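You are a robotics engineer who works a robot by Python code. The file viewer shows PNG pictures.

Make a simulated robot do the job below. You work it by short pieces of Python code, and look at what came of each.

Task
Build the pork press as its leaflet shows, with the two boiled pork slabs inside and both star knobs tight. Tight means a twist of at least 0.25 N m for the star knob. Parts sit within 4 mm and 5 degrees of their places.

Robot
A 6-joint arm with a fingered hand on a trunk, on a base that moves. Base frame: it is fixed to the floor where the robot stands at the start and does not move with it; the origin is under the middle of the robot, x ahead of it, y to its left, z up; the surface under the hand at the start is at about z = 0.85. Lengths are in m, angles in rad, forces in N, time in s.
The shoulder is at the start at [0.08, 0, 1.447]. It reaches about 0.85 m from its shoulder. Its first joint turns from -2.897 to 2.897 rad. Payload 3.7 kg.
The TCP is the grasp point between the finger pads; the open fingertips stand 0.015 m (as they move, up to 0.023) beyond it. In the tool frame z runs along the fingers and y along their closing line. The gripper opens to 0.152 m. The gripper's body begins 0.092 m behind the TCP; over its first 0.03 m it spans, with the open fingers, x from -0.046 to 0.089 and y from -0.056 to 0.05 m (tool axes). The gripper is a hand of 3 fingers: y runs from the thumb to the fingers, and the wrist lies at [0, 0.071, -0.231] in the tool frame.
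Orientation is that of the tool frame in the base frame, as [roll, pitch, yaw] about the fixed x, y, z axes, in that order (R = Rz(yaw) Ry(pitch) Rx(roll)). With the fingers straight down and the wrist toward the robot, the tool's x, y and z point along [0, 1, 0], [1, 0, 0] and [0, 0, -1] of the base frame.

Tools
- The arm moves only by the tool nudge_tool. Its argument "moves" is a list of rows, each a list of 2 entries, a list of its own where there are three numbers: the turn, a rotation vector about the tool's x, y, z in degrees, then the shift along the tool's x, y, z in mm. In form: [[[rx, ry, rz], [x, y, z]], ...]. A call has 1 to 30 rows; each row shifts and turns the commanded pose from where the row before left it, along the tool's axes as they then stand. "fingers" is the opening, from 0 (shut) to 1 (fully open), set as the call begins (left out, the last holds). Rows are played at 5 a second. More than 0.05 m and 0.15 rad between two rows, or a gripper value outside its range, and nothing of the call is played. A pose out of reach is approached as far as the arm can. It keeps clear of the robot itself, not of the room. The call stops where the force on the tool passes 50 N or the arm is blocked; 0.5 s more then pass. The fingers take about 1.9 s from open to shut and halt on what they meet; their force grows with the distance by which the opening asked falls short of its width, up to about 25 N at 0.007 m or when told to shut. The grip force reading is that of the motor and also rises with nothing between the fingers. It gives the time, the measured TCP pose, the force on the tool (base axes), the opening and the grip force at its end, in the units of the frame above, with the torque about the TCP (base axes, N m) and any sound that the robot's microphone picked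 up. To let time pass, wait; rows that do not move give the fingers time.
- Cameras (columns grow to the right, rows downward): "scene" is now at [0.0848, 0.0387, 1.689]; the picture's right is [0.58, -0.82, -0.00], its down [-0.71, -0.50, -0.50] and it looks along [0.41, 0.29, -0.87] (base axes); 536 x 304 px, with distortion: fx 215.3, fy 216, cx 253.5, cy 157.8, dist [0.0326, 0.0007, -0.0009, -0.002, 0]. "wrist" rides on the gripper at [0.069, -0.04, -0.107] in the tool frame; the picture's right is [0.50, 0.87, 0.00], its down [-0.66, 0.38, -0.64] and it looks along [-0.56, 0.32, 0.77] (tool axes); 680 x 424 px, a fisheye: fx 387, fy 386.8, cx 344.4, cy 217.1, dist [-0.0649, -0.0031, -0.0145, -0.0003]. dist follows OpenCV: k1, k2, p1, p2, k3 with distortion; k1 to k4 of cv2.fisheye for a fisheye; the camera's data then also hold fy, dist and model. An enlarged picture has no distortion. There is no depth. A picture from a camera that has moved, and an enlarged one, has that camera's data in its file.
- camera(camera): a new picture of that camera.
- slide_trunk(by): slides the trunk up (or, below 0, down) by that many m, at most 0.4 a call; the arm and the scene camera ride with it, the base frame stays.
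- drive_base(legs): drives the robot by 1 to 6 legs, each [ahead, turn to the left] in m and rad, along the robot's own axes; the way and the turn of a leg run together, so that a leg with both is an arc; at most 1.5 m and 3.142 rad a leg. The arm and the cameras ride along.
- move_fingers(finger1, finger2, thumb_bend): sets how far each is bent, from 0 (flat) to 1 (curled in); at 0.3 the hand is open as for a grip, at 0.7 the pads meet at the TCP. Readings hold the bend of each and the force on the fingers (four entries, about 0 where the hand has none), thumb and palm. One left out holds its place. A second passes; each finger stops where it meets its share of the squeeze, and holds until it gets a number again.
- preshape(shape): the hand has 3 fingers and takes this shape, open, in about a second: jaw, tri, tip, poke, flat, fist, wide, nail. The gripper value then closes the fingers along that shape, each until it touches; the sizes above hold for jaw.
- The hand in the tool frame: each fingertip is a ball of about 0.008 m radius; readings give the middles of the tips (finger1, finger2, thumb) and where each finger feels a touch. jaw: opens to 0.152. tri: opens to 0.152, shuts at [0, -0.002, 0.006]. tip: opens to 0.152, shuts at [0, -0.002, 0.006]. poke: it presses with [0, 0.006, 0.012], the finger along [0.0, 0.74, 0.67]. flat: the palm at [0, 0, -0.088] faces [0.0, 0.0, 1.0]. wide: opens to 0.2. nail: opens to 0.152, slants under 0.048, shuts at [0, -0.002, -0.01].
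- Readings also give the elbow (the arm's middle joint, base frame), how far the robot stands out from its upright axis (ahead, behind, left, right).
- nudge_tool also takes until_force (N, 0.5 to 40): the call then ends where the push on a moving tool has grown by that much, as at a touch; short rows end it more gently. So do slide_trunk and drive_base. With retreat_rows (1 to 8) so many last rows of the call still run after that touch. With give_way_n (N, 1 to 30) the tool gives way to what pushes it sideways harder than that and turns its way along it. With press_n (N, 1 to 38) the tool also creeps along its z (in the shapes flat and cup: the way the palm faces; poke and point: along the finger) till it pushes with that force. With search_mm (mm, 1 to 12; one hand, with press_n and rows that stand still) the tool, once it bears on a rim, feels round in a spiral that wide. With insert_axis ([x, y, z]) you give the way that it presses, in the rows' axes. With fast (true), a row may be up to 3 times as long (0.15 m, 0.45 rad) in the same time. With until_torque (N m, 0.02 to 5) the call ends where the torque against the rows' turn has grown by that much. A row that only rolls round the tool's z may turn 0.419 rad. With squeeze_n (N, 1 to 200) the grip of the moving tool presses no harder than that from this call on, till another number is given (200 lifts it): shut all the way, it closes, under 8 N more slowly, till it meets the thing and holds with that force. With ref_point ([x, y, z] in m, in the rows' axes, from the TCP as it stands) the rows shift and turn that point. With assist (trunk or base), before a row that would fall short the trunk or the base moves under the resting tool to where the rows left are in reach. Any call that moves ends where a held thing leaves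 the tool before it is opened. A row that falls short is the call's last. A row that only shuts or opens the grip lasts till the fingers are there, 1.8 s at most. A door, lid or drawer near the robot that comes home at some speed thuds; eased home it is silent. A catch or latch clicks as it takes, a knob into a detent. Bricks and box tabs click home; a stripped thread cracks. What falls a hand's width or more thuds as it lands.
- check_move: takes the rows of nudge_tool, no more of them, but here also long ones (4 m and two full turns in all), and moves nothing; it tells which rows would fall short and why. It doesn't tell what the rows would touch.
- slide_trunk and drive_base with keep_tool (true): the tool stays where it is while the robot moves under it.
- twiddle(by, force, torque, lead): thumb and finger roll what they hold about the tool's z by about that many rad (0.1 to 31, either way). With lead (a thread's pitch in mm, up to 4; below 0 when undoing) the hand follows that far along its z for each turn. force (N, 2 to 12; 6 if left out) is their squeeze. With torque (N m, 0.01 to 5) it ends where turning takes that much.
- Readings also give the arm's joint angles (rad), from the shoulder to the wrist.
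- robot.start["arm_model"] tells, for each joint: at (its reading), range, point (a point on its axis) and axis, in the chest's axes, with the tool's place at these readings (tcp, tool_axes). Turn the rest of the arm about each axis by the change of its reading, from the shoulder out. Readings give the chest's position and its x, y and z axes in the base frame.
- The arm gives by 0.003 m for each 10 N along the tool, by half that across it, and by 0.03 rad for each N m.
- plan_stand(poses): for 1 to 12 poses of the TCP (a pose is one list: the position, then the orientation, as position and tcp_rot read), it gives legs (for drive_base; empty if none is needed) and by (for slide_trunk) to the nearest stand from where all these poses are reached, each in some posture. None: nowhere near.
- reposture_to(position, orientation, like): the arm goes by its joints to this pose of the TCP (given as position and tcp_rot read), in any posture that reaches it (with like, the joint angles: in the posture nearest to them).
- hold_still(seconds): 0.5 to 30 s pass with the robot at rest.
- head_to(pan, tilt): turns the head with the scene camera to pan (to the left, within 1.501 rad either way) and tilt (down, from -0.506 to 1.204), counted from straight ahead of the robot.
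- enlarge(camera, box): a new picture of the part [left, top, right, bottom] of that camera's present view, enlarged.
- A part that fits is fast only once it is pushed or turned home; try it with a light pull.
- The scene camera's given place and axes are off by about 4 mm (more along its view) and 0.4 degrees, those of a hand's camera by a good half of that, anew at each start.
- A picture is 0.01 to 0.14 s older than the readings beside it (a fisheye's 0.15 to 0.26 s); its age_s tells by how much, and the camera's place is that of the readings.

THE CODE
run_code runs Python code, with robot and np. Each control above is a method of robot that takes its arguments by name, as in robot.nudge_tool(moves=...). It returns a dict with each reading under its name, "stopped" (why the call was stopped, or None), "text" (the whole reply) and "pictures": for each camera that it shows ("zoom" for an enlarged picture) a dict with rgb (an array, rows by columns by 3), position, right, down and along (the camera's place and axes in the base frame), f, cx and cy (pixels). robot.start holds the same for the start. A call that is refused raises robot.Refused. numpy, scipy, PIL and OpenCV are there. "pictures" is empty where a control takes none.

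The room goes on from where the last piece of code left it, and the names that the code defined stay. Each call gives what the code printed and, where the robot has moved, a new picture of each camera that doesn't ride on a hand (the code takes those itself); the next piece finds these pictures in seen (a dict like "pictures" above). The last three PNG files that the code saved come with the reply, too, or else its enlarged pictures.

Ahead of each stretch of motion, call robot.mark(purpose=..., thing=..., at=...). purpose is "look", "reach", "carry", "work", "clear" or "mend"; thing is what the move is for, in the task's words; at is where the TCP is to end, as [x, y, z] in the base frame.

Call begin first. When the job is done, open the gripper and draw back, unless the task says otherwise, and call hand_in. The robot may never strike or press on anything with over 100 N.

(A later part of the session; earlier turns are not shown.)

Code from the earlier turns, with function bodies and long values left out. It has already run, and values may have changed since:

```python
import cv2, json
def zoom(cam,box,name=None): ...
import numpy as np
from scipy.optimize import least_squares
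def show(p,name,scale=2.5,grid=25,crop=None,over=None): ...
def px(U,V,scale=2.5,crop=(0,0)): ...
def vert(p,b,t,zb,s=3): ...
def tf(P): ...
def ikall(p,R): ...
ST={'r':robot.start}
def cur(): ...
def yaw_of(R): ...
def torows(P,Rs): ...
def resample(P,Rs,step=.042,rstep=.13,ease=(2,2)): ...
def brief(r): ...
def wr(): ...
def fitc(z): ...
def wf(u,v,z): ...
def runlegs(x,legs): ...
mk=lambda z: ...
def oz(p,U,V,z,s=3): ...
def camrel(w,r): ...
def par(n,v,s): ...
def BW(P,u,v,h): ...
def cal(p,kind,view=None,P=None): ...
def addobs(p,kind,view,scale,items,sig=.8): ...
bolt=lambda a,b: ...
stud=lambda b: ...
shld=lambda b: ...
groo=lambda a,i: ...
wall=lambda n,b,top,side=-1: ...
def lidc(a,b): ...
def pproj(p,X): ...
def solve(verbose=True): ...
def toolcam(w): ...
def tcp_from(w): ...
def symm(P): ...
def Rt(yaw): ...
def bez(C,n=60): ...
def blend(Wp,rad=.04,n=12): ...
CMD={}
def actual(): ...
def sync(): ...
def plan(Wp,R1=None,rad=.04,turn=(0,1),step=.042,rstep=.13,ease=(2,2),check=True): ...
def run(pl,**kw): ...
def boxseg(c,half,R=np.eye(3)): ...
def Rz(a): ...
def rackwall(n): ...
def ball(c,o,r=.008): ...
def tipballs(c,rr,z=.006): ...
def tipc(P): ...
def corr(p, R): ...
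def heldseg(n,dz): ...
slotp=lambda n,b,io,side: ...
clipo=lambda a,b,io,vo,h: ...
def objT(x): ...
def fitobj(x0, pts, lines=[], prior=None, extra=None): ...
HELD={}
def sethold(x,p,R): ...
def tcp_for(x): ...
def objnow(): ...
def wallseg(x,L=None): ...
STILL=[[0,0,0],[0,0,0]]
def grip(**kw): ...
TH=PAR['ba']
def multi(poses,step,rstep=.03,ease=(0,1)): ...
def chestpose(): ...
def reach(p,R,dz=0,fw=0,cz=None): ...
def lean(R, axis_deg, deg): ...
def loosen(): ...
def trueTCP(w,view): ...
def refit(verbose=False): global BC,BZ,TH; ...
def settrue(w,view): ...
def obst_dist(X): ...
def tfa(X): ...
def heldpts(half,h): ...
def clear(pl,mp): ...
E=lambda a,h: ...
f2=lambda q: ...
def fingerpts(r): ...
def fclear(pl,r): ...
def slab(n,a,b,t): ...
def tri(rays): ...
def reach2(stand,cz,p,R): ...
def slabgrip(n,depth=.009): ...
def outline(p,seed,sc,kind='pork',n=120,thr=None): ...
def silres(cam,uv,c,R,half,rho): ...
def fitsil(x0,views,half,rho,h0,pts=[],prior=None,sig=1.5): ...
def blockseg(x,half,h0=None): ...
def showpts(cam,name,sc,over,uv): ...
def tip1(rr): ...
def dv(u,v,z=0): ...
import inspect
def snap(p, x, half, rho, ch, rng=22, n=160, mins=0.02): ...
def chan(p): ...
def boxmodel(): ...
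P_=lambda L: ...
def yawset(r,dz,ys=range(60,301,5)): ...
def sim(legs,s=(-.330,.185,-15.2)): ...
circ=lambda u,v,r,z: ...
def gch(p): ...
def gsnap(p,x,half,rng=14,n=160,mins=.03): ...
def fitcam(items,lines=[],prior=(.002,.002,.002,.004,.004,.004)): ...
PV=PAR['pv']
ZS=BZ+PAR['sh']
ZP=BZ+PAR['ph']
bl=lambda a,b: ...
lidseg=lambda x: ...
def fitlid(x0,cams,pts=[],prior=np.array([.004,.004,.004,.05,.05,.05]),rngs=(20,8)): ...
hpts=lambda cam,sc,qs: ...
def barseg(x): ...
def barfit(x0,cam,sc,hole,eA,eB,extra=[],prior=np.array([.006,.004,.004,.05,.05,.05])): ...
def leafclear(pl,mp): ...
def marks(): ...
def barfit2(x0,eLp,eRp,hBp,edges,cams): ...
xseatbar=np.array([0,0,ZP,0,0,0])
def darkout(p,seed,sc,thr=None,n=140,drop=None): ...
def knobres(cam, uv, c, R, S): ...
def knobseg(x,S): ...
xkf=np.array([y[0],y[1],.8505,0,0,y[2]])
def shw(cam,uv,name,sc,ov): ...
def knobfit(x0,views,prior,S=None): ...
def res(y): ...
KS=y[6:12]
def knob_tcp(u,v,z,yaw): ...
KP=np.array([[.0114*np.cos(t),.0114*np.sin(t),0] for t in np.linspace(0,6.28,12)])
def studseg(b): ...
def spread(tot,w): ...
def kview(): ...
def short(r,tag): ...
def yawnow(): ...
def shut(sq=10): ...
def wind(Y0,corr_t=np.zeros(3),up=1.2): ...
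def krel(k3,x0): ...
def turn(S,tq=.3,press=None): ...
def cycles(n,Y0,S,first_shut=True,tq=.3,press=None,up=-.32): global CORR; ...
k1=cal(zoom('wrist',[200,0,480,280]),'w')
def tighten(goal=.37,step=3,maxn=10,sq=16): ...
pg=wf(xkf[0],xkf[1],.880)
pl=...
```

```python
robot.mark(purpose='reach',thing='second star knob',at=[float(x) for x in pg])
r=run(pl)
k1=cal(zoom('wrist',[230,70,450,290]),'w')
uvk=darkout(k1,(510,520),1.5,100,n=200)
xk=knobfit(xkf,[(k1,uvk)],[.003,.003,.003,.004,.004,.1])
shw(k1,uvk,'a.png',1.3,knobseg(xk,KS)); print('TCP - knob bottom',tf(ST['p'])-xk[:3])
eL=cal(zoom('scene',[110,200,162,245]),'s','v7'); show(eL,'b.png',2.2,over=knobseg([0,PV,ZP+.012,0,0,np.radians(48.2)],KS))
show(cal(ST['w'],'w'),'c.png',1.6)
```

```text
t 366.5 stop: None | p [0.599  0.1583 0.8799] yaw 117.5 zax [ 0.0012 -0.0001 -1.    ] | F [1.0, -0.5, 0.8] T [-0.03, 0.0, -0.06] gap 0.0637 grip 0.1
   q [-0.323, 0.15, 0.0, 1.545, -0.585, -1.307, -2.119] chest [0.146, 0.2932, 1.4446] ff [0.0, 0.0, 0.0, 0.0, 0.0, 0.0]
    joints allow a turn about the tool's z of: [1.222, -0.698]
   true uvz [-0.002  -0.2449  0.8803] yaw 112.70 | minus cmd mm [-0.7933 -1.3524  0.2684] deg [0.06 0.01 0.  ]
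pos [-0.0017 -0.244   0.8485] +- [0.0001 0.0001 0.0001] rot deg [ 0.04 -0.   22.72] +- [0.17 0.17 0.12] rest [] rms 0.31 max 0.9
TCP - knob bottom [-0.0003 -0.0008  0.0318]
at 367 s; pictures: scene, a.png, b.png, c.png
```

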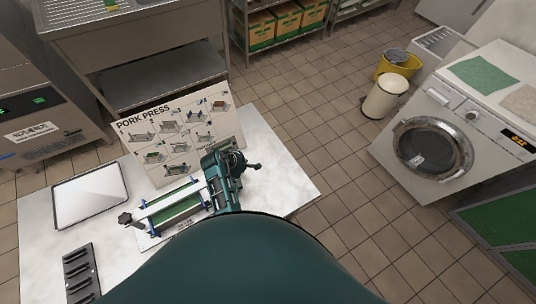

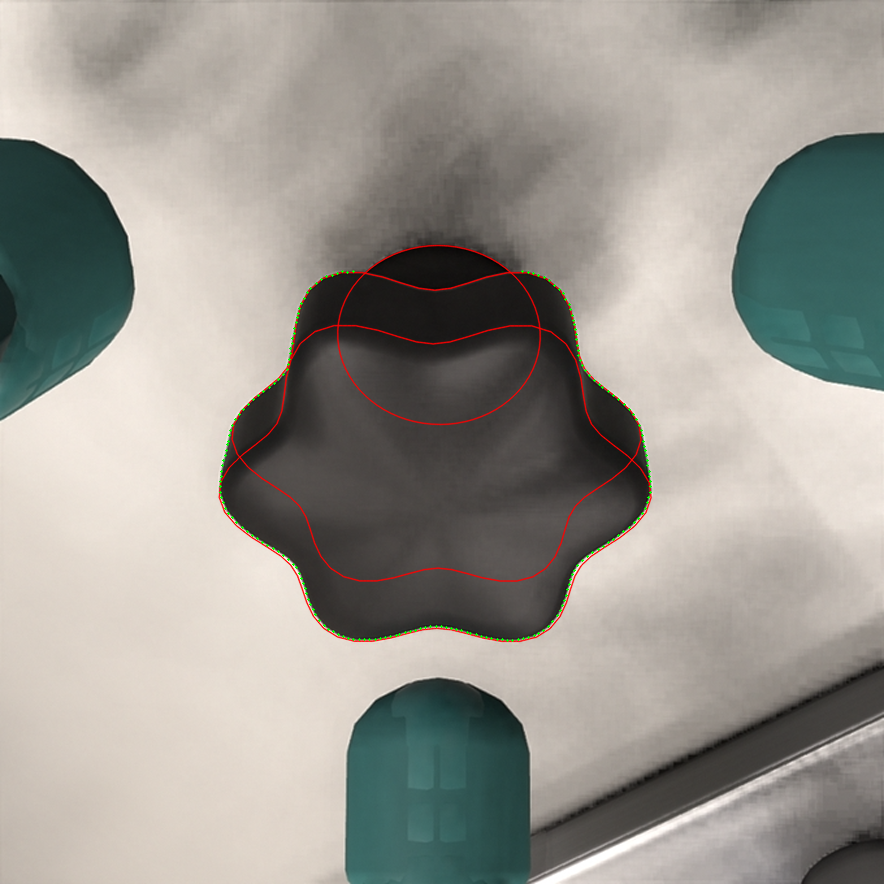

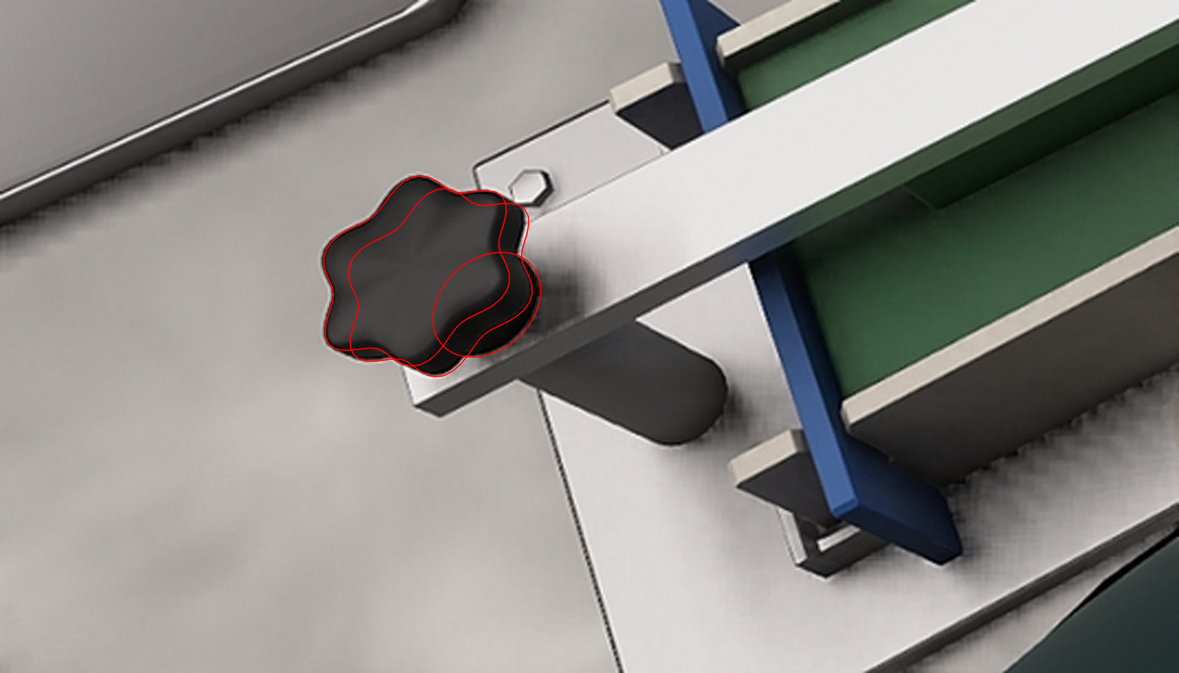

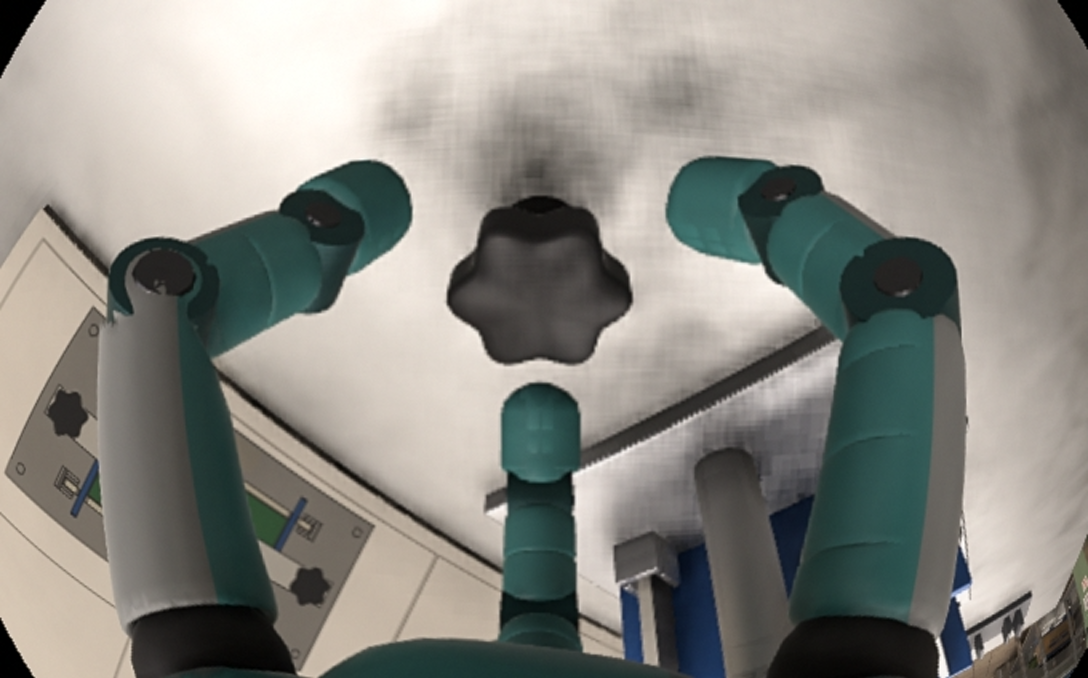

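```python
r=brief(robot.nudge_tool(moves=[STILL]*5,fingers=0.0,squeeze_n=10)); print(r['fingertips'])
ST['p'],ST['R'],ST['w']=actual()
k1=cal(zoom('wrist',[230,70,450,290]),'w')
uvk=darkout(k1,(510,520),1.5,100,n=200)
xk=knobfit(xk,[(k1,uvk)],[.003,.003,.003,.05,.05,.1])
shw(k1,uvk,'a.png',1.2,knobseg(xk,KS)); print('TCP - knob bottom',tf(ST['p'])-xk[:3])
sethold(xk,ST['p'],ST['R']); print(HELD['c'],HELD['R'][:,2])
pT,RT=knob_tcp(0,-PV,ZS+.007,162); print(tf(pT),RT[:,2])
for yw in(85,90,95,100,162,165): print(yw,[reach(wf(0,-PV,z),Rt(yw)) for z in(.988,.995)])
pl=plan([CMD['p']+[0,0,.14],pT+[0,0,.014],pT],RT,rad=[.055,.014],turn=(.1,.9),step=.038,ease=(2,2))
print(clear(pl,KP)); print([(tf(p).round(3).tolist(),round(yaw_of(R)-np.degrees(TH))) for p,R in zip(pl['P'],pl['Rs'])])
```

```text
t 368.9 stop: None | p [0.5989 0.1584 0.8801] yaw 117.5 zax [ 0.0012 -0.0001 -1.    ] | F [0.1, 0.3, 0.9] T [-0.02, 0.0, -0.04] gap 0.0377 grip 10.6
   q [-0.325, 0.148, 0.0, 1.546, -0.586, -1.309, -2.119] chest [0.146, 0.2931, 1.4446] ff [9.4, 9.6, 0.1, 0.0, 8.3, 0.0]
    mean force: [-0.21, -0.12, 0.08] | touch: [[0.0181, 0.0098, 0.0066], [-0.0165, 0.0098, 0.0051], [-0.0002, -0.0205, 0.0052]] | joints allow a turn about the tool's z of: [1.222, -0.698]
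[[0.0224, 0.0128, 0.006], [-0.0217, 0.0134, 0.0057], [0.0, -0.0269, 0.0054]]
pos [-0.0027 -0.2461  0.8522] +- [0.0001 0.0001 0.0001] rot deg [-0.67  0.21 22.62] +- [0.27 0.24 0.13] rest [] rms 0.33 max 1.3
TCP - knob bottom [0.0006 0.0012 0.0283]
[ 0.001  -0.0009  0.0283] [-0.007   0.011  -0.9999]
[-0.0003 -0.1362  1.0066] [-0.0091  0.0093 -0.9999]
85 [None, None]
90 [None, None]
95 [array([-0.64,  0.26,  0.  ,  1.81, -0.77, -1.97, -1.88]), array([-0.64,  0.27,  0.  ,  1.83, -0.78, -1.99, -1.9 ])]
100 [array([-0.64,  0.24,  0.  ,  1.84, -0.75, -1.92, -1.95]), array([-0.64,  0.25,  0.  ,  1.85, -0.76, -1.94, -1.97])]
162 [array([-0.51,  0.09,  0.  ,  2.05, -0.2 , -1.46, -2.88]), array([-0.51,  0.1 ,  0.  ,  2.07, -0.2 , -1.49, -2.89])]
165 [array([-0.5 ,  0.08,  0.  ,  2.05, -0.16, -1.46, -2.94]), array([-0.5 ,  0.09,  0.  ,  2.07, -0.15, -1.48, -2.94])]
10 rows: every row is in reach
[0.084 0.084 0.084 0.084 0.081 0.072 0.05  0.028 0.019 0.012]
[([-0.001, -0.244, 0.88], 113), ([-0.001, -0.244, 0.892], 113), ([-0.001, -0.244, 0.914], 115), ([-0.001, -0.244, 0.942], 123), ([-0.001, -0.243, 0.97], 130), ([-0.001, -0.237, 0.997], 137), ([-0.001, -0.217, 1.015], 145), ([-0.001, -0.189, 1.02], 152), ([-0.001, -0.162, 1.02], 159), ([-0.0, -0.141, 1.018], 162), ([-0.0, -0.136, 1.007], 162)]
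at 369 s; pictures: scene, a.png
```

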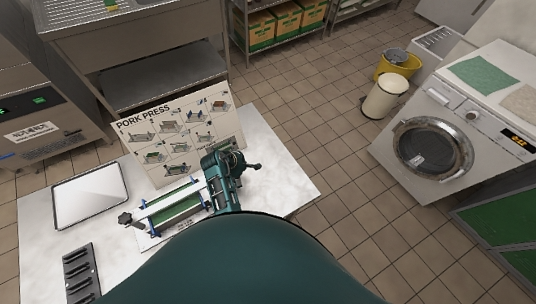

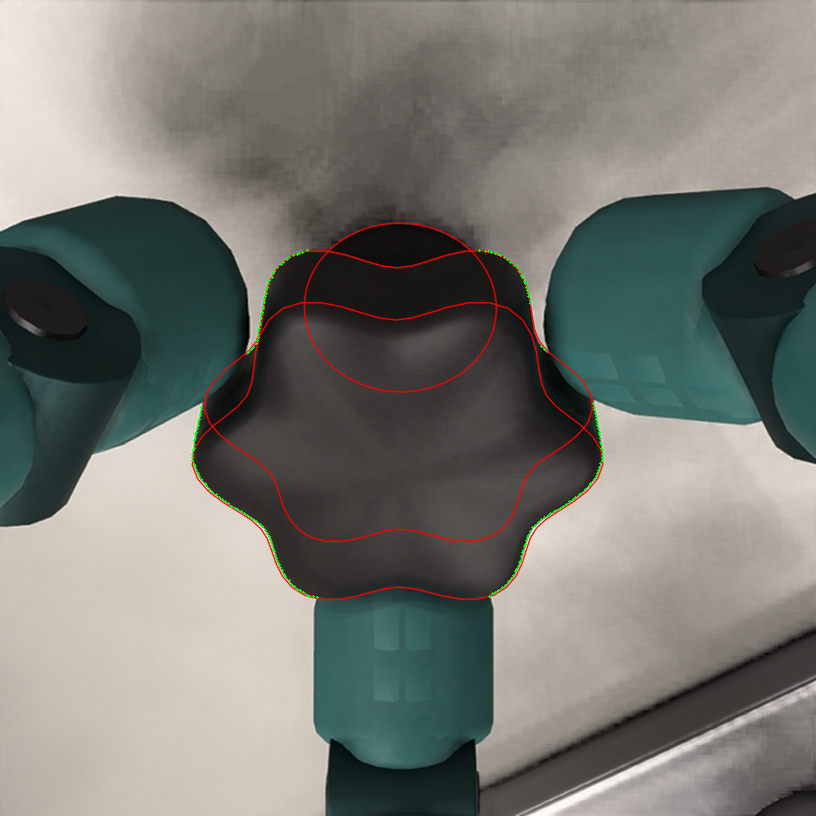

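```python
RT=Rt(162); pT=wf(0,-PV,ZS+.007)-RT@HELD['c']
pl=plan([CMD['p']+[0,0,.14],pT+[0,0,.014],pT],RT,rad=[.055,.014],turn=(.1,.9),step=.038,ease=(2,2))
robot.mark(purpose='carry',thing='second star knob',at=[float(x) for x in pT-[0,0,.014]])
r=run(pl); xn=objnow()
k1=cal(zoom('wrist',[200,0,480,280]),'w'); k3=cal(zoom('wrist',[260,110,420,270]),'w')
eR=cal(zoom('scene',[180,165,232,210]),'s','v7')
show(k1,'a.png',1.5,over=studseg(-1)+barseg(xseatbar)+[[wf(*bl(a,-1))] for a in(-1,1)]); show(k3,'b.png',1.5,over=knobseg(xn,KS)+studseg(-1)); show(eR,'c.png',2.2,over=knobseg(xn,KS))
```

```text
10 rows: every row is in reach
t 371.4 stop: None | p [0.5899 0.2658 1.0062] yaw 166.9 zax [ 0.0052 -0.0022 -1.    ] | F [0.9, 0.0, -0.4] T [0.02, 0.02, 0.02] gap 0.0377 grip 10.0
   q [-0.508, 0.108, 0.0, 2.1, -0.195, -1.531, -2.897] chest [0.146, 0.293, 1.4446] ff [9.3, 9.4, 0.1, 0.1, 8.6, 0.1]
    touch: [[0.0173, 0.0103, 0.0056], [-0.0169, 0.0098, 0.0065], [0.0002, -0.0204, 0.0051]] | joints allow a turn about the tool's z of: [1.047, 0.0]
   true uvz [-0.0002 -0.137   1.0067] yaw 161.95 | minus cmd mm [ 0.3703 -1.0821  0.1013] deg [-0.01 -0.18 -0.05]
held at [ 0.0005 -0.1383  0.9784] rot [-0.93 -0.19 71.88]
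at 371 s; pictures: scene, a.png, b.png, c.png
```

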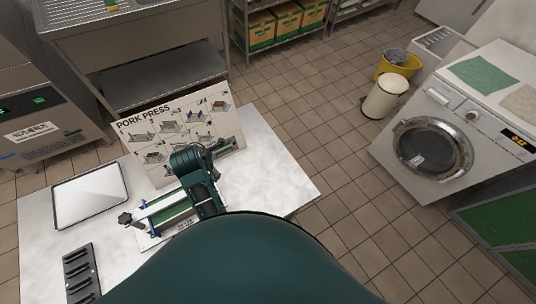

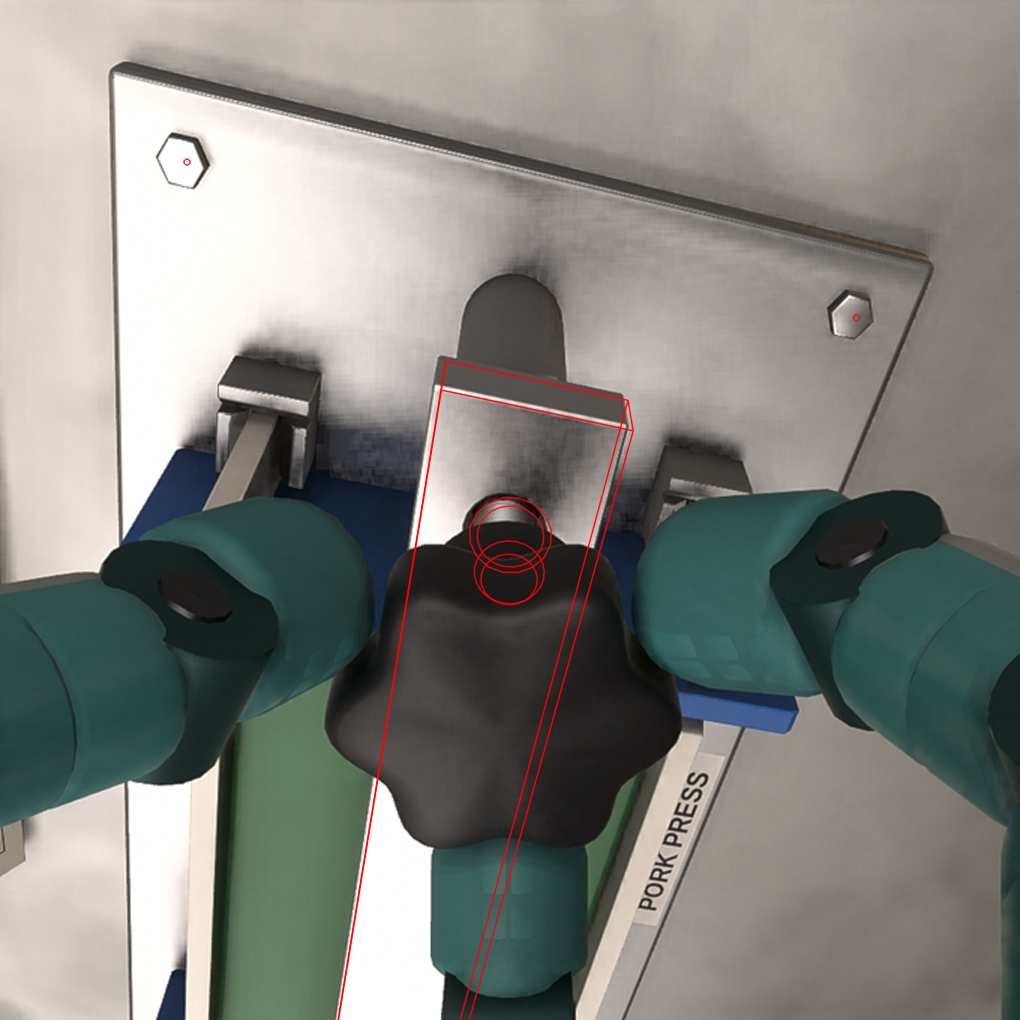

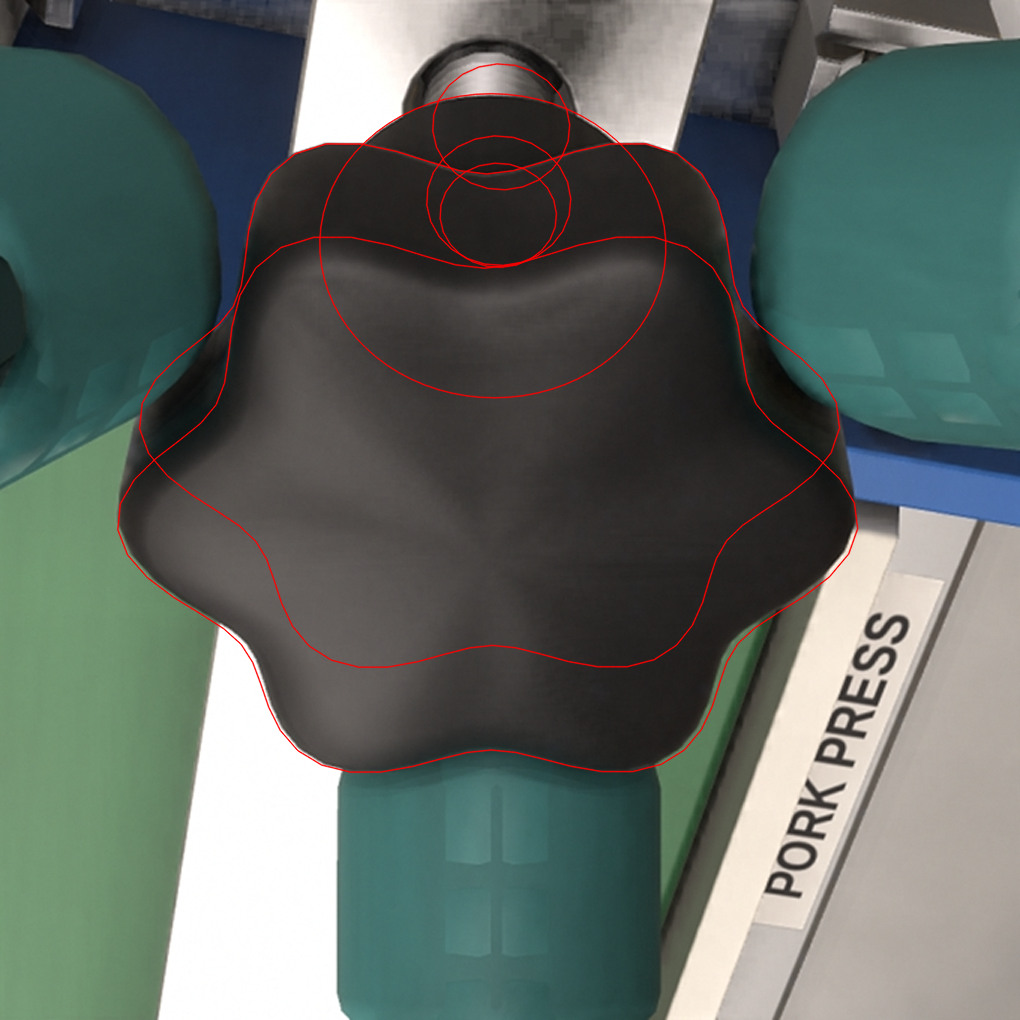

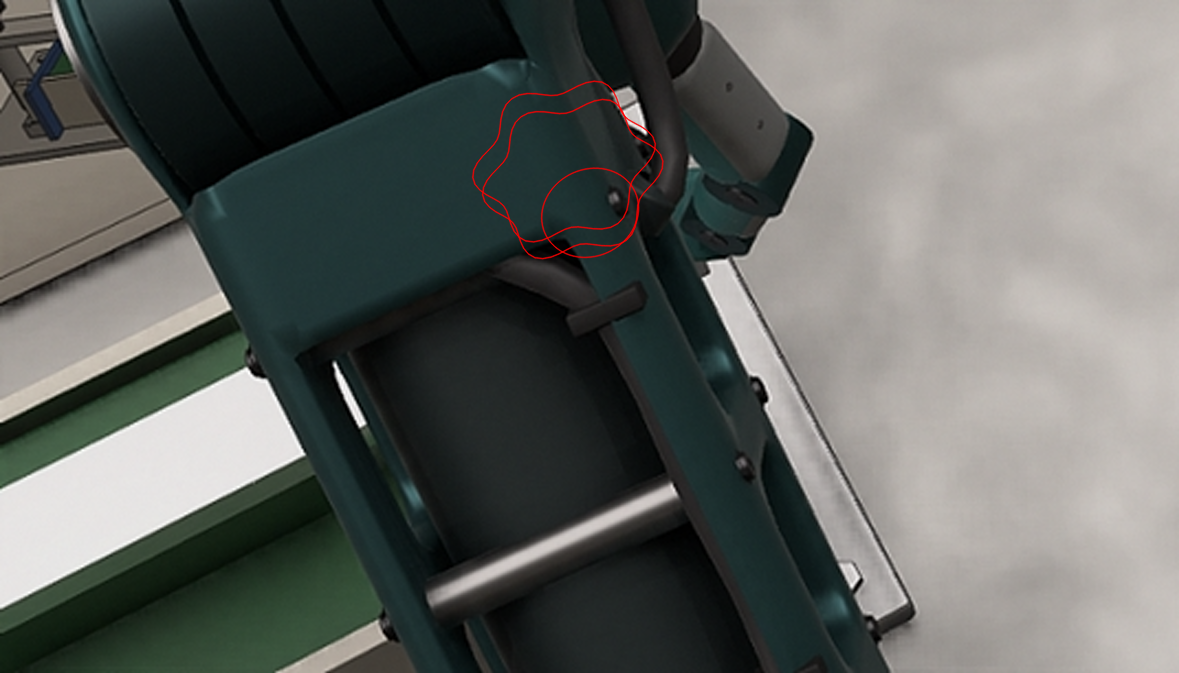

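```python
pa=CMD['p']+dv(0,.0005,-.004); pb=pa+[0,0,-.0115]
P=np.array([CMD['p'],CMD['p']*.5+pa*.5,pa]+[pa+(pb-pa)*k/8 for k in range(1,9)]); Rs=[CMD['R']]*len(P); pl=dict(rows=torows(P,Rs),P=P,Rs=Rs)
r=run(pl,until_force=4); xn=objnow(); print('below stud top mm',(ZS-xn[2])*1000)
k1=cal(zoom('wrist',[200,0,480,280]),'w'); k3=cal(zoom('wrist',[260,110,420,270]),'w')
show(k1,'a.png',1.5,over=studseg(-1)+barseg(xseatbar)+[[wf(*bl(a,-1))] for a in(-1,1)]); show(k3,'b.png',1.3,over=knobseg(xn,KS))
for S in(64,66,68): print(S,robot.check_move(moves=[[[0,0,a],[0,0,0]] for a in spread(S,[1,1.8,2,2,1.6,.8])])['text'].split('\n')[0][:120])
for S in(-3,-5): print(S,robot.check_move(moves=[[[0,0,S],[0,0,0]]])['text'].split('\n')[0][:120])
```

```text
t 374.0 stop: stopped in row 10: the force on the tool changed by as much as was asked; the commanded pose now lies on the row's line, as far along as the tool got | p [0.589  0.2664 0.9929] yaw 166.7 zax [ 0.0047 -0.0001 -1.    ] | F [-0.4, -0.9, 1.2] T [0.0, 0.01, -0.02] gap 0.0378 grip 9.6
   q [-0.511, 0.091, 0.0, 2.066, -0.199, -1.482, -2.883] chest [0.146, 0.293, 1.4445] ff [9.0, 9.1, 0.0, 0.0, 8.6, 0.0]
    touch: [[0.0183, 0.0084, 0.0059], [-0.0165, 0.0092, 0.006], [0.0001, -0.0212, 0.0049]] | joints allow a turn about the tool's z of: [1.222, 0.0] | stopped in row 10: the force on the tool changed by as much as was asked; the commanded pose now lies on the row's line, as far along as the tool got
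   true uvz [ 0.0009 -0.1356  0.994 ] yaw 161.88 | minus cmd mm [0. 0. 0.] deg [0. 0. 0.]
held at [ 0.0015 -0.1369  0.9658] rot [-0.9  -0.16 71.81]
below stud top mm 5.582774676026081
64 every row is in reach
66 every row is in reach
68 every row is in reach
-3 every row is in reach
-5 every row is in reach
at 374 s; pictures: scene, a.png, b.png
```

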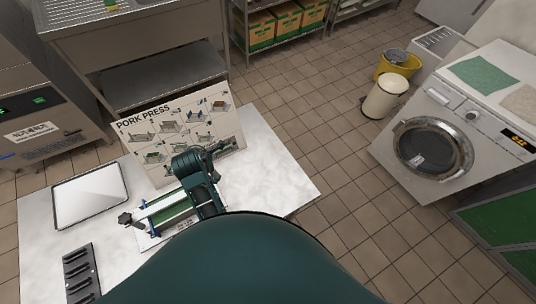

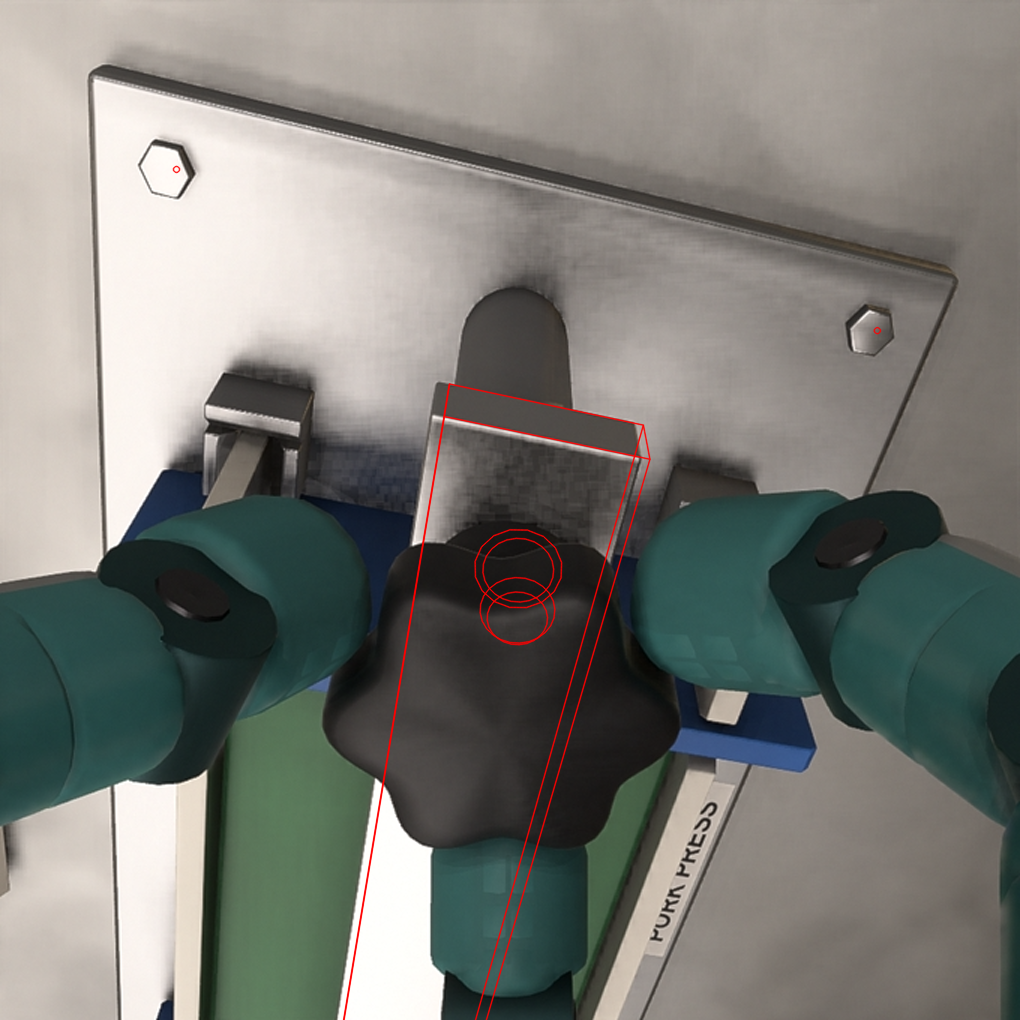

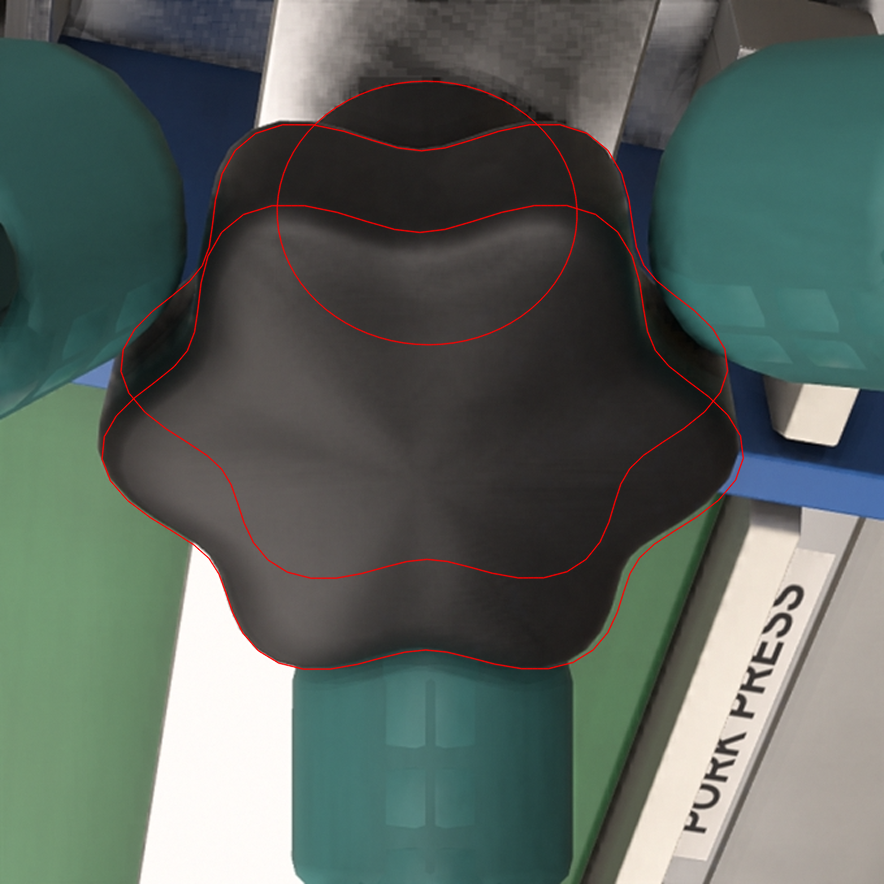

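```python
src=inspect.getsource(darkout).replace("m=((g<thr)&","m=((g<thr)&~((im[...,2]>im[...,0]*1.25)&(im[...,2]-im[...,0]>8))&"); exec(src)
def krel(k3,x0=None):
    uv=darkout(k3,(510,520),1.5,75,n=300); uv=uv[(uv[:,1]>250)|((uv[:,0]<200)&(uv[:,1]>140))]
    x00=np.r_[tf(ST['p'])-[0,0,.030],0]
    def rs(x):
        c,R=objT(np.r_[x[:3],0,0,x[3]]); return knobres(k3,uv,c,R,KS)
    uv=uv[np.abs(rs(x00))<70]
    best=None
    for a in(0,.35,.7):
        s=least_squares(rs,np.r_[x00[:3],a],x_scale=[1e-3]*3+[.1],loss='soft_l1',max_nfev=30)
        if best is None or s.cost<best.cost: best=s
    best=least_squares(rs,best.x,x_scale=[1e-3]*3+[.1],loss='cauchy',max_nfev=30)
    x=best.x; c=wf(*x[:3]); t=ST['R'].T@(c+[0,0,.025]-ST['p'])
    print('   knob',x[:3],'lobe %.1f'%(np.degrees(x[3])%60),'| head centre in tool mm',(t*1000).round(1),'med %.2f n %d'%(np.median(np.abs(best.fun)),len(uv)))
    return x,t
robot.mark(purpose='work',thing='second star knob',at=[float(x) for x in wf(0,-PV,.988)])
rows=[STILL]+[[[0,0,a],[0,0,0]] for a in(5,9,10,10,10,10,8,4)]
r=short(robot.nudge_tool(moves=rows,press_n=4,until_torque=0.2,ref_point=[0.001,-0.001,0.028]),'first')
k3=kview(); x,t=krel(k3)
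if not r['stopped']:
    e=t-[0,0,.005]; CORR=ST['R']@e
    r=wind(164.5,CORR,1.2); k3=kview(); x,t=krel(k3); CORR=np.zeros(3)
    show(k3,'a.png',1.2)
```

```text
first t 376.2 z 0.9928 F [1.0, -0.9, 3.2] T [0.01, 0.01, 0.05] ff [8.7, 9.7, 9.2] | stop: None []
   knob [-0.0001 -0.1369  0.9651] lobe 7.0 | head centre in tool mm [ 1.1 -1.3  2.7] med 0.32 n 217
wind  t 378.6 z 0.9948 F [0.0, -0.1, -0.5] T [0.03, 0.03, 0.0] ff [0.1, 0.1, 0.0] | stop: None []
   knob [ 0.0005 -0.1385  0.966 ] lobe 9.5 | head centre in tool mm [ 0.5 -0.2  5.2] med 0.21 n 185
at 379 s; pictures: scene, a.png
```

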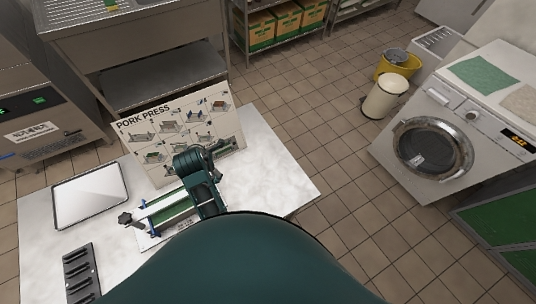

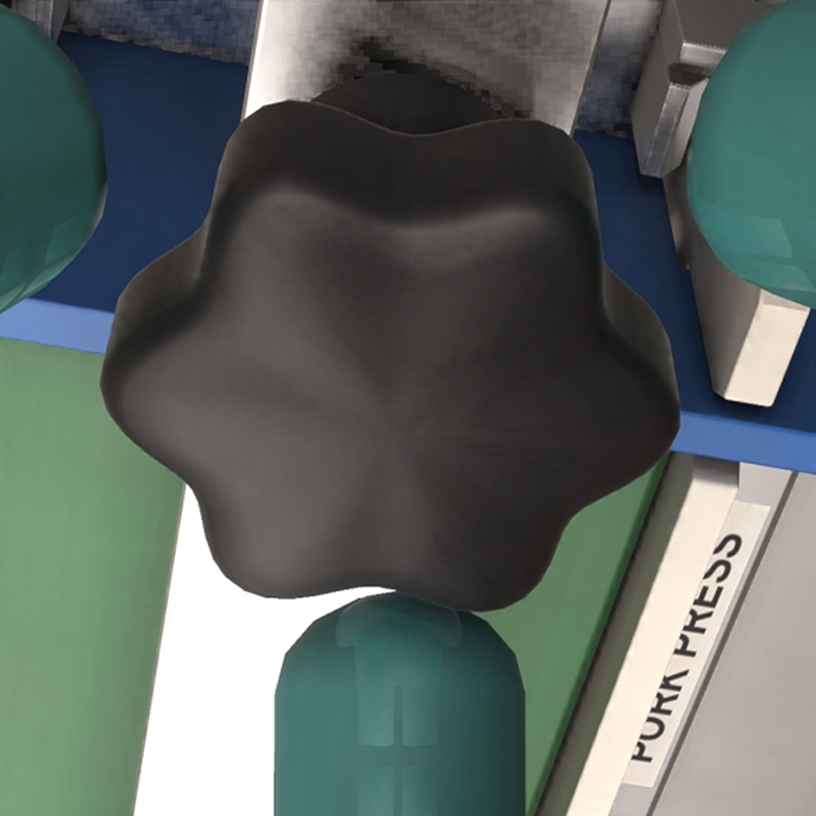

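```python
print(robot.check_move(moves=[[[0,0,a],[0,0,0]] for a in spread(70,[1,1.8,2,2,1.6,.8])])['text'].split('\n')[0][:120])
r=cycles(4,164.5,70,press=3,up=2.3)
k1=cal(zoom('wrist',[200,0,480,280]),'w'); show(k1,'a.png',1.5)
```

```text
every row is in reach
shut  t 380.1 z 0.9941 F [0.4, -0.7, -0.1] T [0.02, -0.06, 0.04] ff [7.1, 8.7, 8.9] | stop: None []
turn  t 381.7 z 0.9930 F [-1.2, 0.1, 3.3] T [0.0, 0.02, 0.05] ff [8.3, 9.9, 9.2] | stop: None []
wind  t 384.4 z 0.9949 F [-0.6, -0.5, -0.5] T [0.0, -0.03, 0.03] ff [0.1, 0.0, 0.1] | stop: None []
   knob [ 0.0017 -0.1368  0.9646] lobe 54.0 | head centre in tool mm [-0.9  0.1  5.5] med 0.20 n 141
shut  t 386.1 z 0.9946 F [-0.2, 0.4, 0.9] T [0.02, -0.03, 0.06] ff [6.7, 9.1, 8.9] | stop: None []
turn  t 387.8 z 0.9941 F [-0.5, -0.3, 4.1] T [-0.06, -0.03, 0.05] ff [8.5, 10.4, 9.9] | stop: None []
wind  t 390.5 z 0.9960 F [0.6, 0.0, 1.2] T [0.01, 0.03, 0.01] ff [0.0, 0.1, 0.0] | stop: None []
   knob [ 0.0001 -0.1359  0.9638] lobe 44.8 | head centre in tool mm [-1.1  1.3  8. ] med 0.56 n 142
shut  t 392.1 z 0.9957 F [1.8, -0.7, 0.8] T [0.0, -0.04, -0.01] ff [8.1, 8.0, 11.3] | stop: None []
turn  t 393.7 z 0.9948 F [0.1, -1.7, 3.4] T [-0.1, 0.04, 0.02] ff [9.5, 8.6, 11.9] | stop: None []
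wind  t 396.2 z 0.9947 F [-0.5, 0.2, 0.1] T [0.0, -0.03, 0.0] ff [0.1, 0.1, 0.0] | stop: None []
   knob [ 0.0006 -0.1305  0.9574] lobe 34.3 | head centre in tool mm [-5.6  2.  11.8] med 0.18 n 120
off centre
at 396 s; pictures: scene, a.png
```

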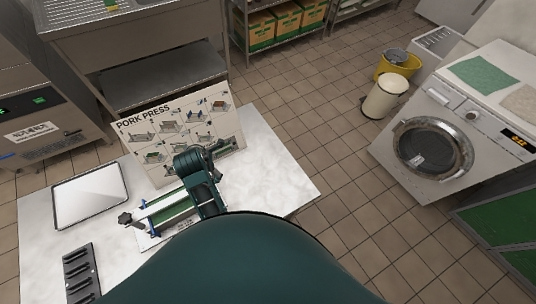

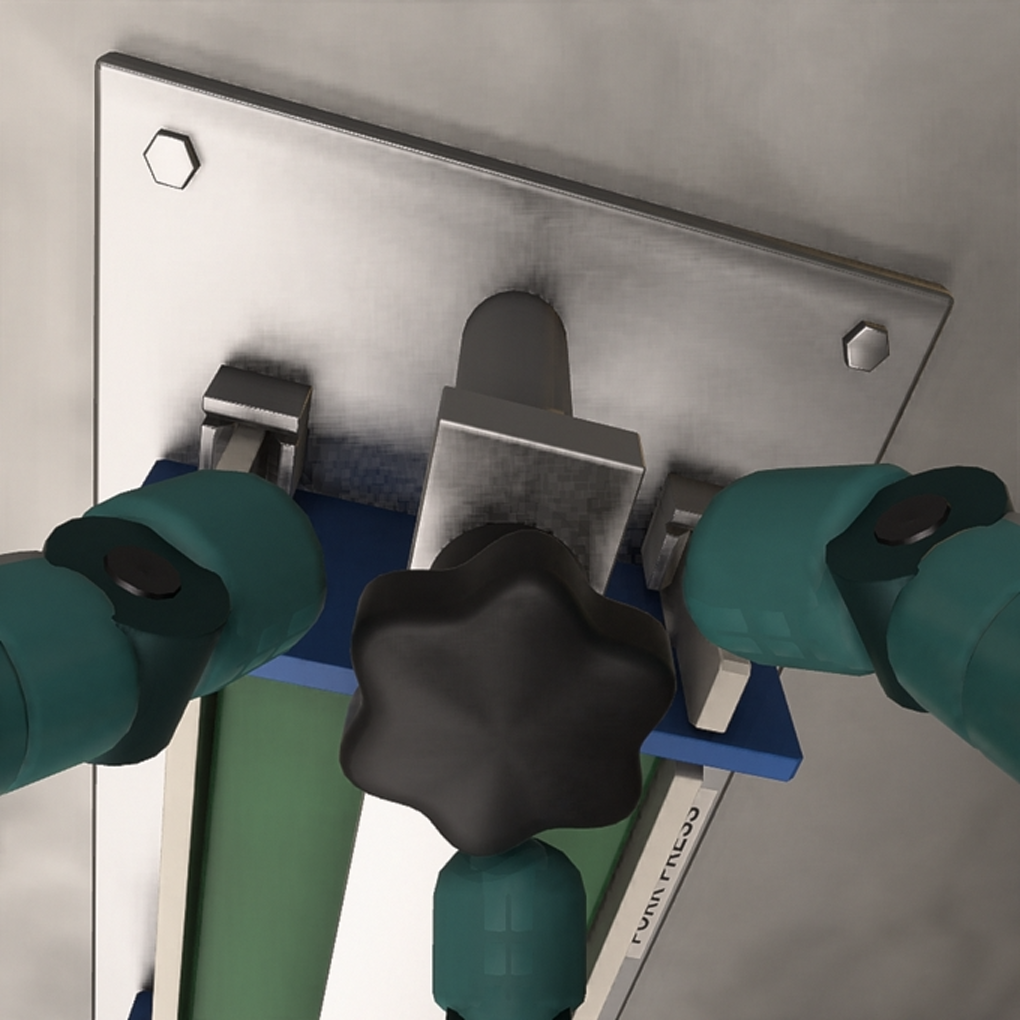

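```python
def knobedge(k3):
    from scipy.ndimage import map_coordinates
    im=cv2.GaussianBlur(np.asarray(k3['rgb']).astype(np.float32),(0,0),.8); R_,G_,B_=im[...,0],im[...,1],im[...,2]
    out_=((G_>R_*1.15+4)|(B_>R_*1.2+5)|(im.mean(2)>95)).astype(np.float32)
    c=np.array([335,350.]); pts=[]
    for a in np.radians(np.arange(-35,216,1.5)):
        d=np.array([np.cos(a),np.sin(a)]); s=np.arange(140,300,.5); P=c+s[:,None]*d
        o=map_coordinates(out_,P[:,::-1].T,order=1); run_=np.convolve(o>.5,np.ones(8),'valid')>=8
        if not run_.any(): continue
        i=np.argmax(run_); col=np.array([map_coordinates(im[...,k],P[max(0,i-6):i+10,::-1].T,order=1) for k in range(3)]).T
        if len(col)<16: continue
        g=np.linalg.norm(col[3:]-col[:-3],axis=1); j=g.argmax(); q=P[i-6+j]+d*.75
        oc=col[-1]; teal=oc[1]>oc[0]*1.3 and oc[2]>oc[0]*1.3 and oc[2]<oc[1]*1.15
        if teal and q[1]<450: continue
        pts.append(q)
    return np.array(pts)
def krel(k3,x0=None):
    uv=knobedge(k3); x00=np.r_[tf(ST['p'])-[0,0,.030],0]
    def rs(x):
        c,R=objT(np.r_[x[:3],0,0,x[3]]); return knobres(k3,uv,c,R,KS)
    best=None
    for a in(0,.35,.7):
        s=least_squares(rs,np.r_[x00[:3],a],x_scale=[1e-3]*3+[.1],loss='soft_l1',max_nfev=30)
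        if best is None or s.cost<best.cost: best=s
    best=least_squares(rs,best.x,x_scale=[1e-3]*3+[.1],loss='cauchy',max_nfev=30)
    x=best.x; c=wf(*x[:3]); t=ST['R'].T@(c+[0,0,.025]-ST['p']); ST['uv']=uv
    print('   knob',x[:3],'lobe %.1f'%(np.degrees(x[3])%60),'| head centre in tool mm',(t*1000).round(1),'med %.2f n %d'%(np.median(np.abs(best.fun)),len(uv)))
    return x,t
k3=kview(); x,t=krel(k3); shw(k3,ST['uv'],'a.png',1.3,knobseg(np.r_[x[:3],0,0,x[3]],KS))
```

```text
knob [ 0.0014 -0.1363  0.9643] lobe 34.3 | head centre in tool mm [-0.1 -0.2  4.9] med 0.43 n 162
at 396 s; pictures: a.png
```

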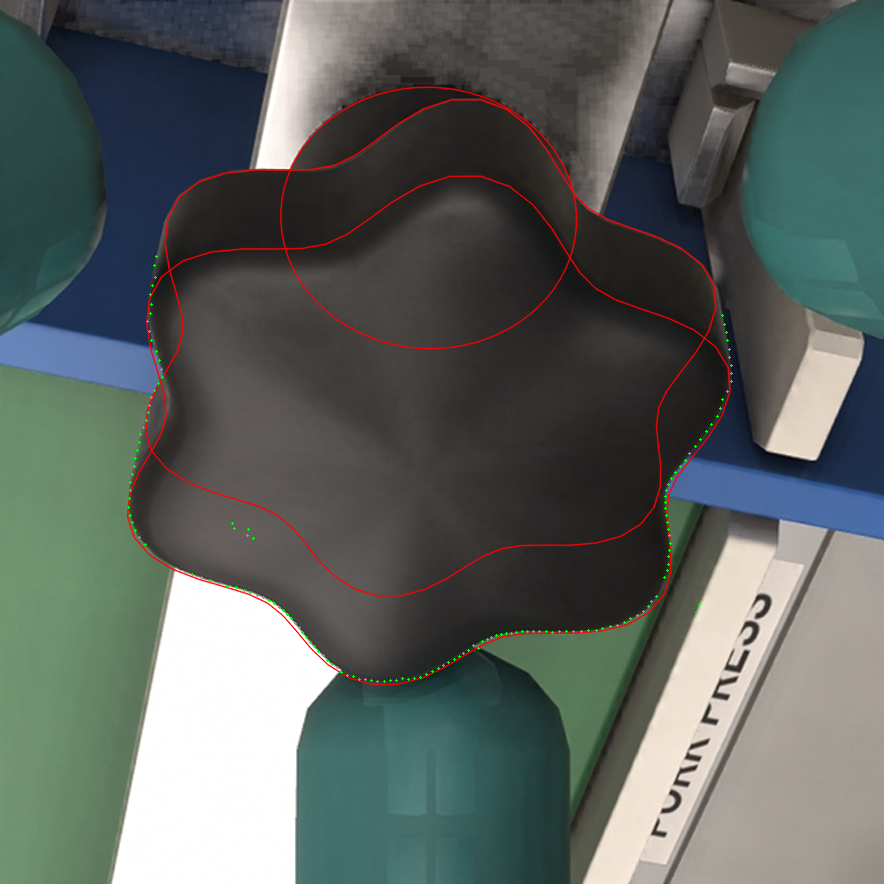

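```python
exec(inspect.getsource(knobedge).replace('im.mean(2)>95','im.mean(2)>118'))
CORR=np.zeros(3)
r=cycles(8,164.5,70,up=-.29)
k1=cal(zoom('wrist',[200,0,480,280]),'w'); show(k1,'a.png',1.5)
```

```text
shut  t 397.9 z 0.9935 F [0.2, 0.0, 0.0] T [-0.01, 0.02, -0.03] ff [7.0, 5.9, 6.4] | stop: None []
turn  t 399.5 z 0.9941 F [3.2, -0.4, 0.6] T [-0.01, 0.01, 0.04] ff [5.5, 6.0, 5.2] | stop: None []
wind  t 401.9 z 0.9943 F [-0.1, -0.3, 0.2] T [0.01, 0.02, 0.01] ff [0.0, 0.0, 0.1] | stop: None []
   knob [ 0.0016 -0.1372  0.9632] lobe 30.2 | head centre in tool mm [ 0.3 -1.   5. ] med 0.36 n 157
shut  t 403.5 z 0.9939 F [0.2, -0.6, 0.7] T [-0.02, -0.03, -0.07] ff [8.2, 7.8, 8.6] | stop: None []
turn  t 405.1 z 0.9936 F [-0.4, 2.1, -0.1] T [-0.01, 0.03, 0.03] ff [5.3, 5.5, 4.6] | stop: None []
wind  t 407.6 z 0.9938 F [0.3, 0.4, -0.6] T [-0.02, -0.01, 0.02] ff [0.0, 0.0, 0.0] | stop: None []
   knob [ 0.0013 -0.1376  0.9632] lobe 21.6 | head centre in tool mm [ 0.1 -0.2  4.9] med 0.41 n 168
shut  t 409.1 z 0.9927 F [-1.5, -0.5, -0.8] T [-0.04, 0.01, -0.06] ff [7.1, 7.1, 5.8] | stop: None []
turn  t 410.8 z 0.9929 F [-2.4, 0.8, -0.5] T [0.02, -0.03, 0.06] ff [7.3, 7.0, 6.3] | stop: None []
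wind  t 413.2 z 0.9935 F [0.4, 1.2, -0.4] T [-0.01, -0.01, -0.01] ff [0.0, 0.0, 0.1] | stop: None []
   knob [ 0.0008 -0.1379  0.963 ] lobe 26.1 | head centre in tool mm [ 0.5 -0.1  5.1] med 0.36 n 161
shut  t 414.9 z 0.9934 F [0.5, -0.5, 0.3] T [0.03, -0.04, -0.08] ff [7.0, 7.8, 7.8] | stop: None []
turn  t 416.5 z 0.9912 F [0.8, 0.1, 1.5] T [-0.04, -0.02, 0.02] ff [6.7, 7.5, 7.1] | stop: None []
wind  t 419.1 z 0.9922 F [-0.1, 0.3, -0.2] T [0.03, -0.01, 0.02] ff [0.1, 0.1, 0.0] | stop: None []
   knob [ 0.0018 -0.1364  0.9641] lobe 18.0 | head centre in tool mm [-0.7 -0.2  4.4] med 0.51 n 168
shut  t 421.1 z 0.9918 F [1.4, -2.3, 0.0] T [0.0, -0.02, -0.03] ff [8.2, 8.0, 8.9] | stop: None []
turn  t 422.8 z 0.9921 F [-0.2, -0.3, -0.3] T [0.02, -0.03, 0.02] ff [7.3, 7.1, 7.6] | stop: None []
wind  t 425.9 z 0.9916 F [-0.2, 0.3, -0.6] T [0.01, -0.02, 0.01] ff [0.0, 0.0, 0.0] | stop: None []
   knob [ 0.001  -0.1387  0.9625] lobe 17.0 | head centre in tool mm [ 0.2 -0.9  4.8] med 0.37 n 160
shut  t 427.4 z 0.9915 F [-1.0, -1.5, -0.4] T [0.0, -0.02, -0.04] ff [6.4, 7.4, 8.3] | stop: None []
turn  t 429.1 z 0.9903 F [-1.2, 1.3, -0.5] T [-0.04, 0.01, 0.02] ff [7.8, 8.4, 8.2] | stop: None []
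wind  t 431.6 z 0.9910 F [0.4, -0.8, 0.8] T [0.01, -0.01, 0.02] ff [0.0, 0.0, 0.0] | stop: None []
   knob [ 0.001  -0.1364  0.9632] lobe 11.7 | head centre in tool mm [0.4 0.1 4.3] med 0.53 n 168
shut  t 432.8 z 0.9905 F [0.5, -0.2, -0.8] T [-0.06, -0.01, 0.03] ff [7.0, 7.7, 8.9] | stop: None []
turn  t 434.4 z 0.9907 F [1.7, -1.1, -0.5] T [-0.03, -0.02, 0.04] ff [6.9, 7.8, 9.2] | stop: None []
wind  t 436.9 z 0.9913 F [-0.2, -0.3, 0.2] T [0.0, 0.02, -0.01] ff [0.0, 0.0, 0.1] | stop: None []
   knob [ 0.001  -0.137   0.9623] lobe 57.1 | head centre in tool mm [ 1.2 -0.2  4.2] med 0.51 n 168
shut  t 438.5 z 0.9909 F [-0.5, 0.4, -0.4] T [0.02, 0.02, 0.04] ff [7.4, 8.4, 7.8] | stop: None []
turn  t 440.2 z 0.9927 F [3.6, 0.6, 0.3] T [-0.01, -0.06, 0.02] ff [5.7, 8.1, 6.6] | stop: None []
wind  t 442.8 z 0.9917 F [0.3, -0.6, 1.0] T [-0.01, 0.01, -0.01] ff [0.1, 0.0, 0.0] | stop: None []
   knob [ 0.0002 -0.1373  0.9613] lobe 45.2 | head centre in tool mm [-1.1 -0.   4.8] med 0.52 n 161
at 443 s; pictures: scene, a.png
```

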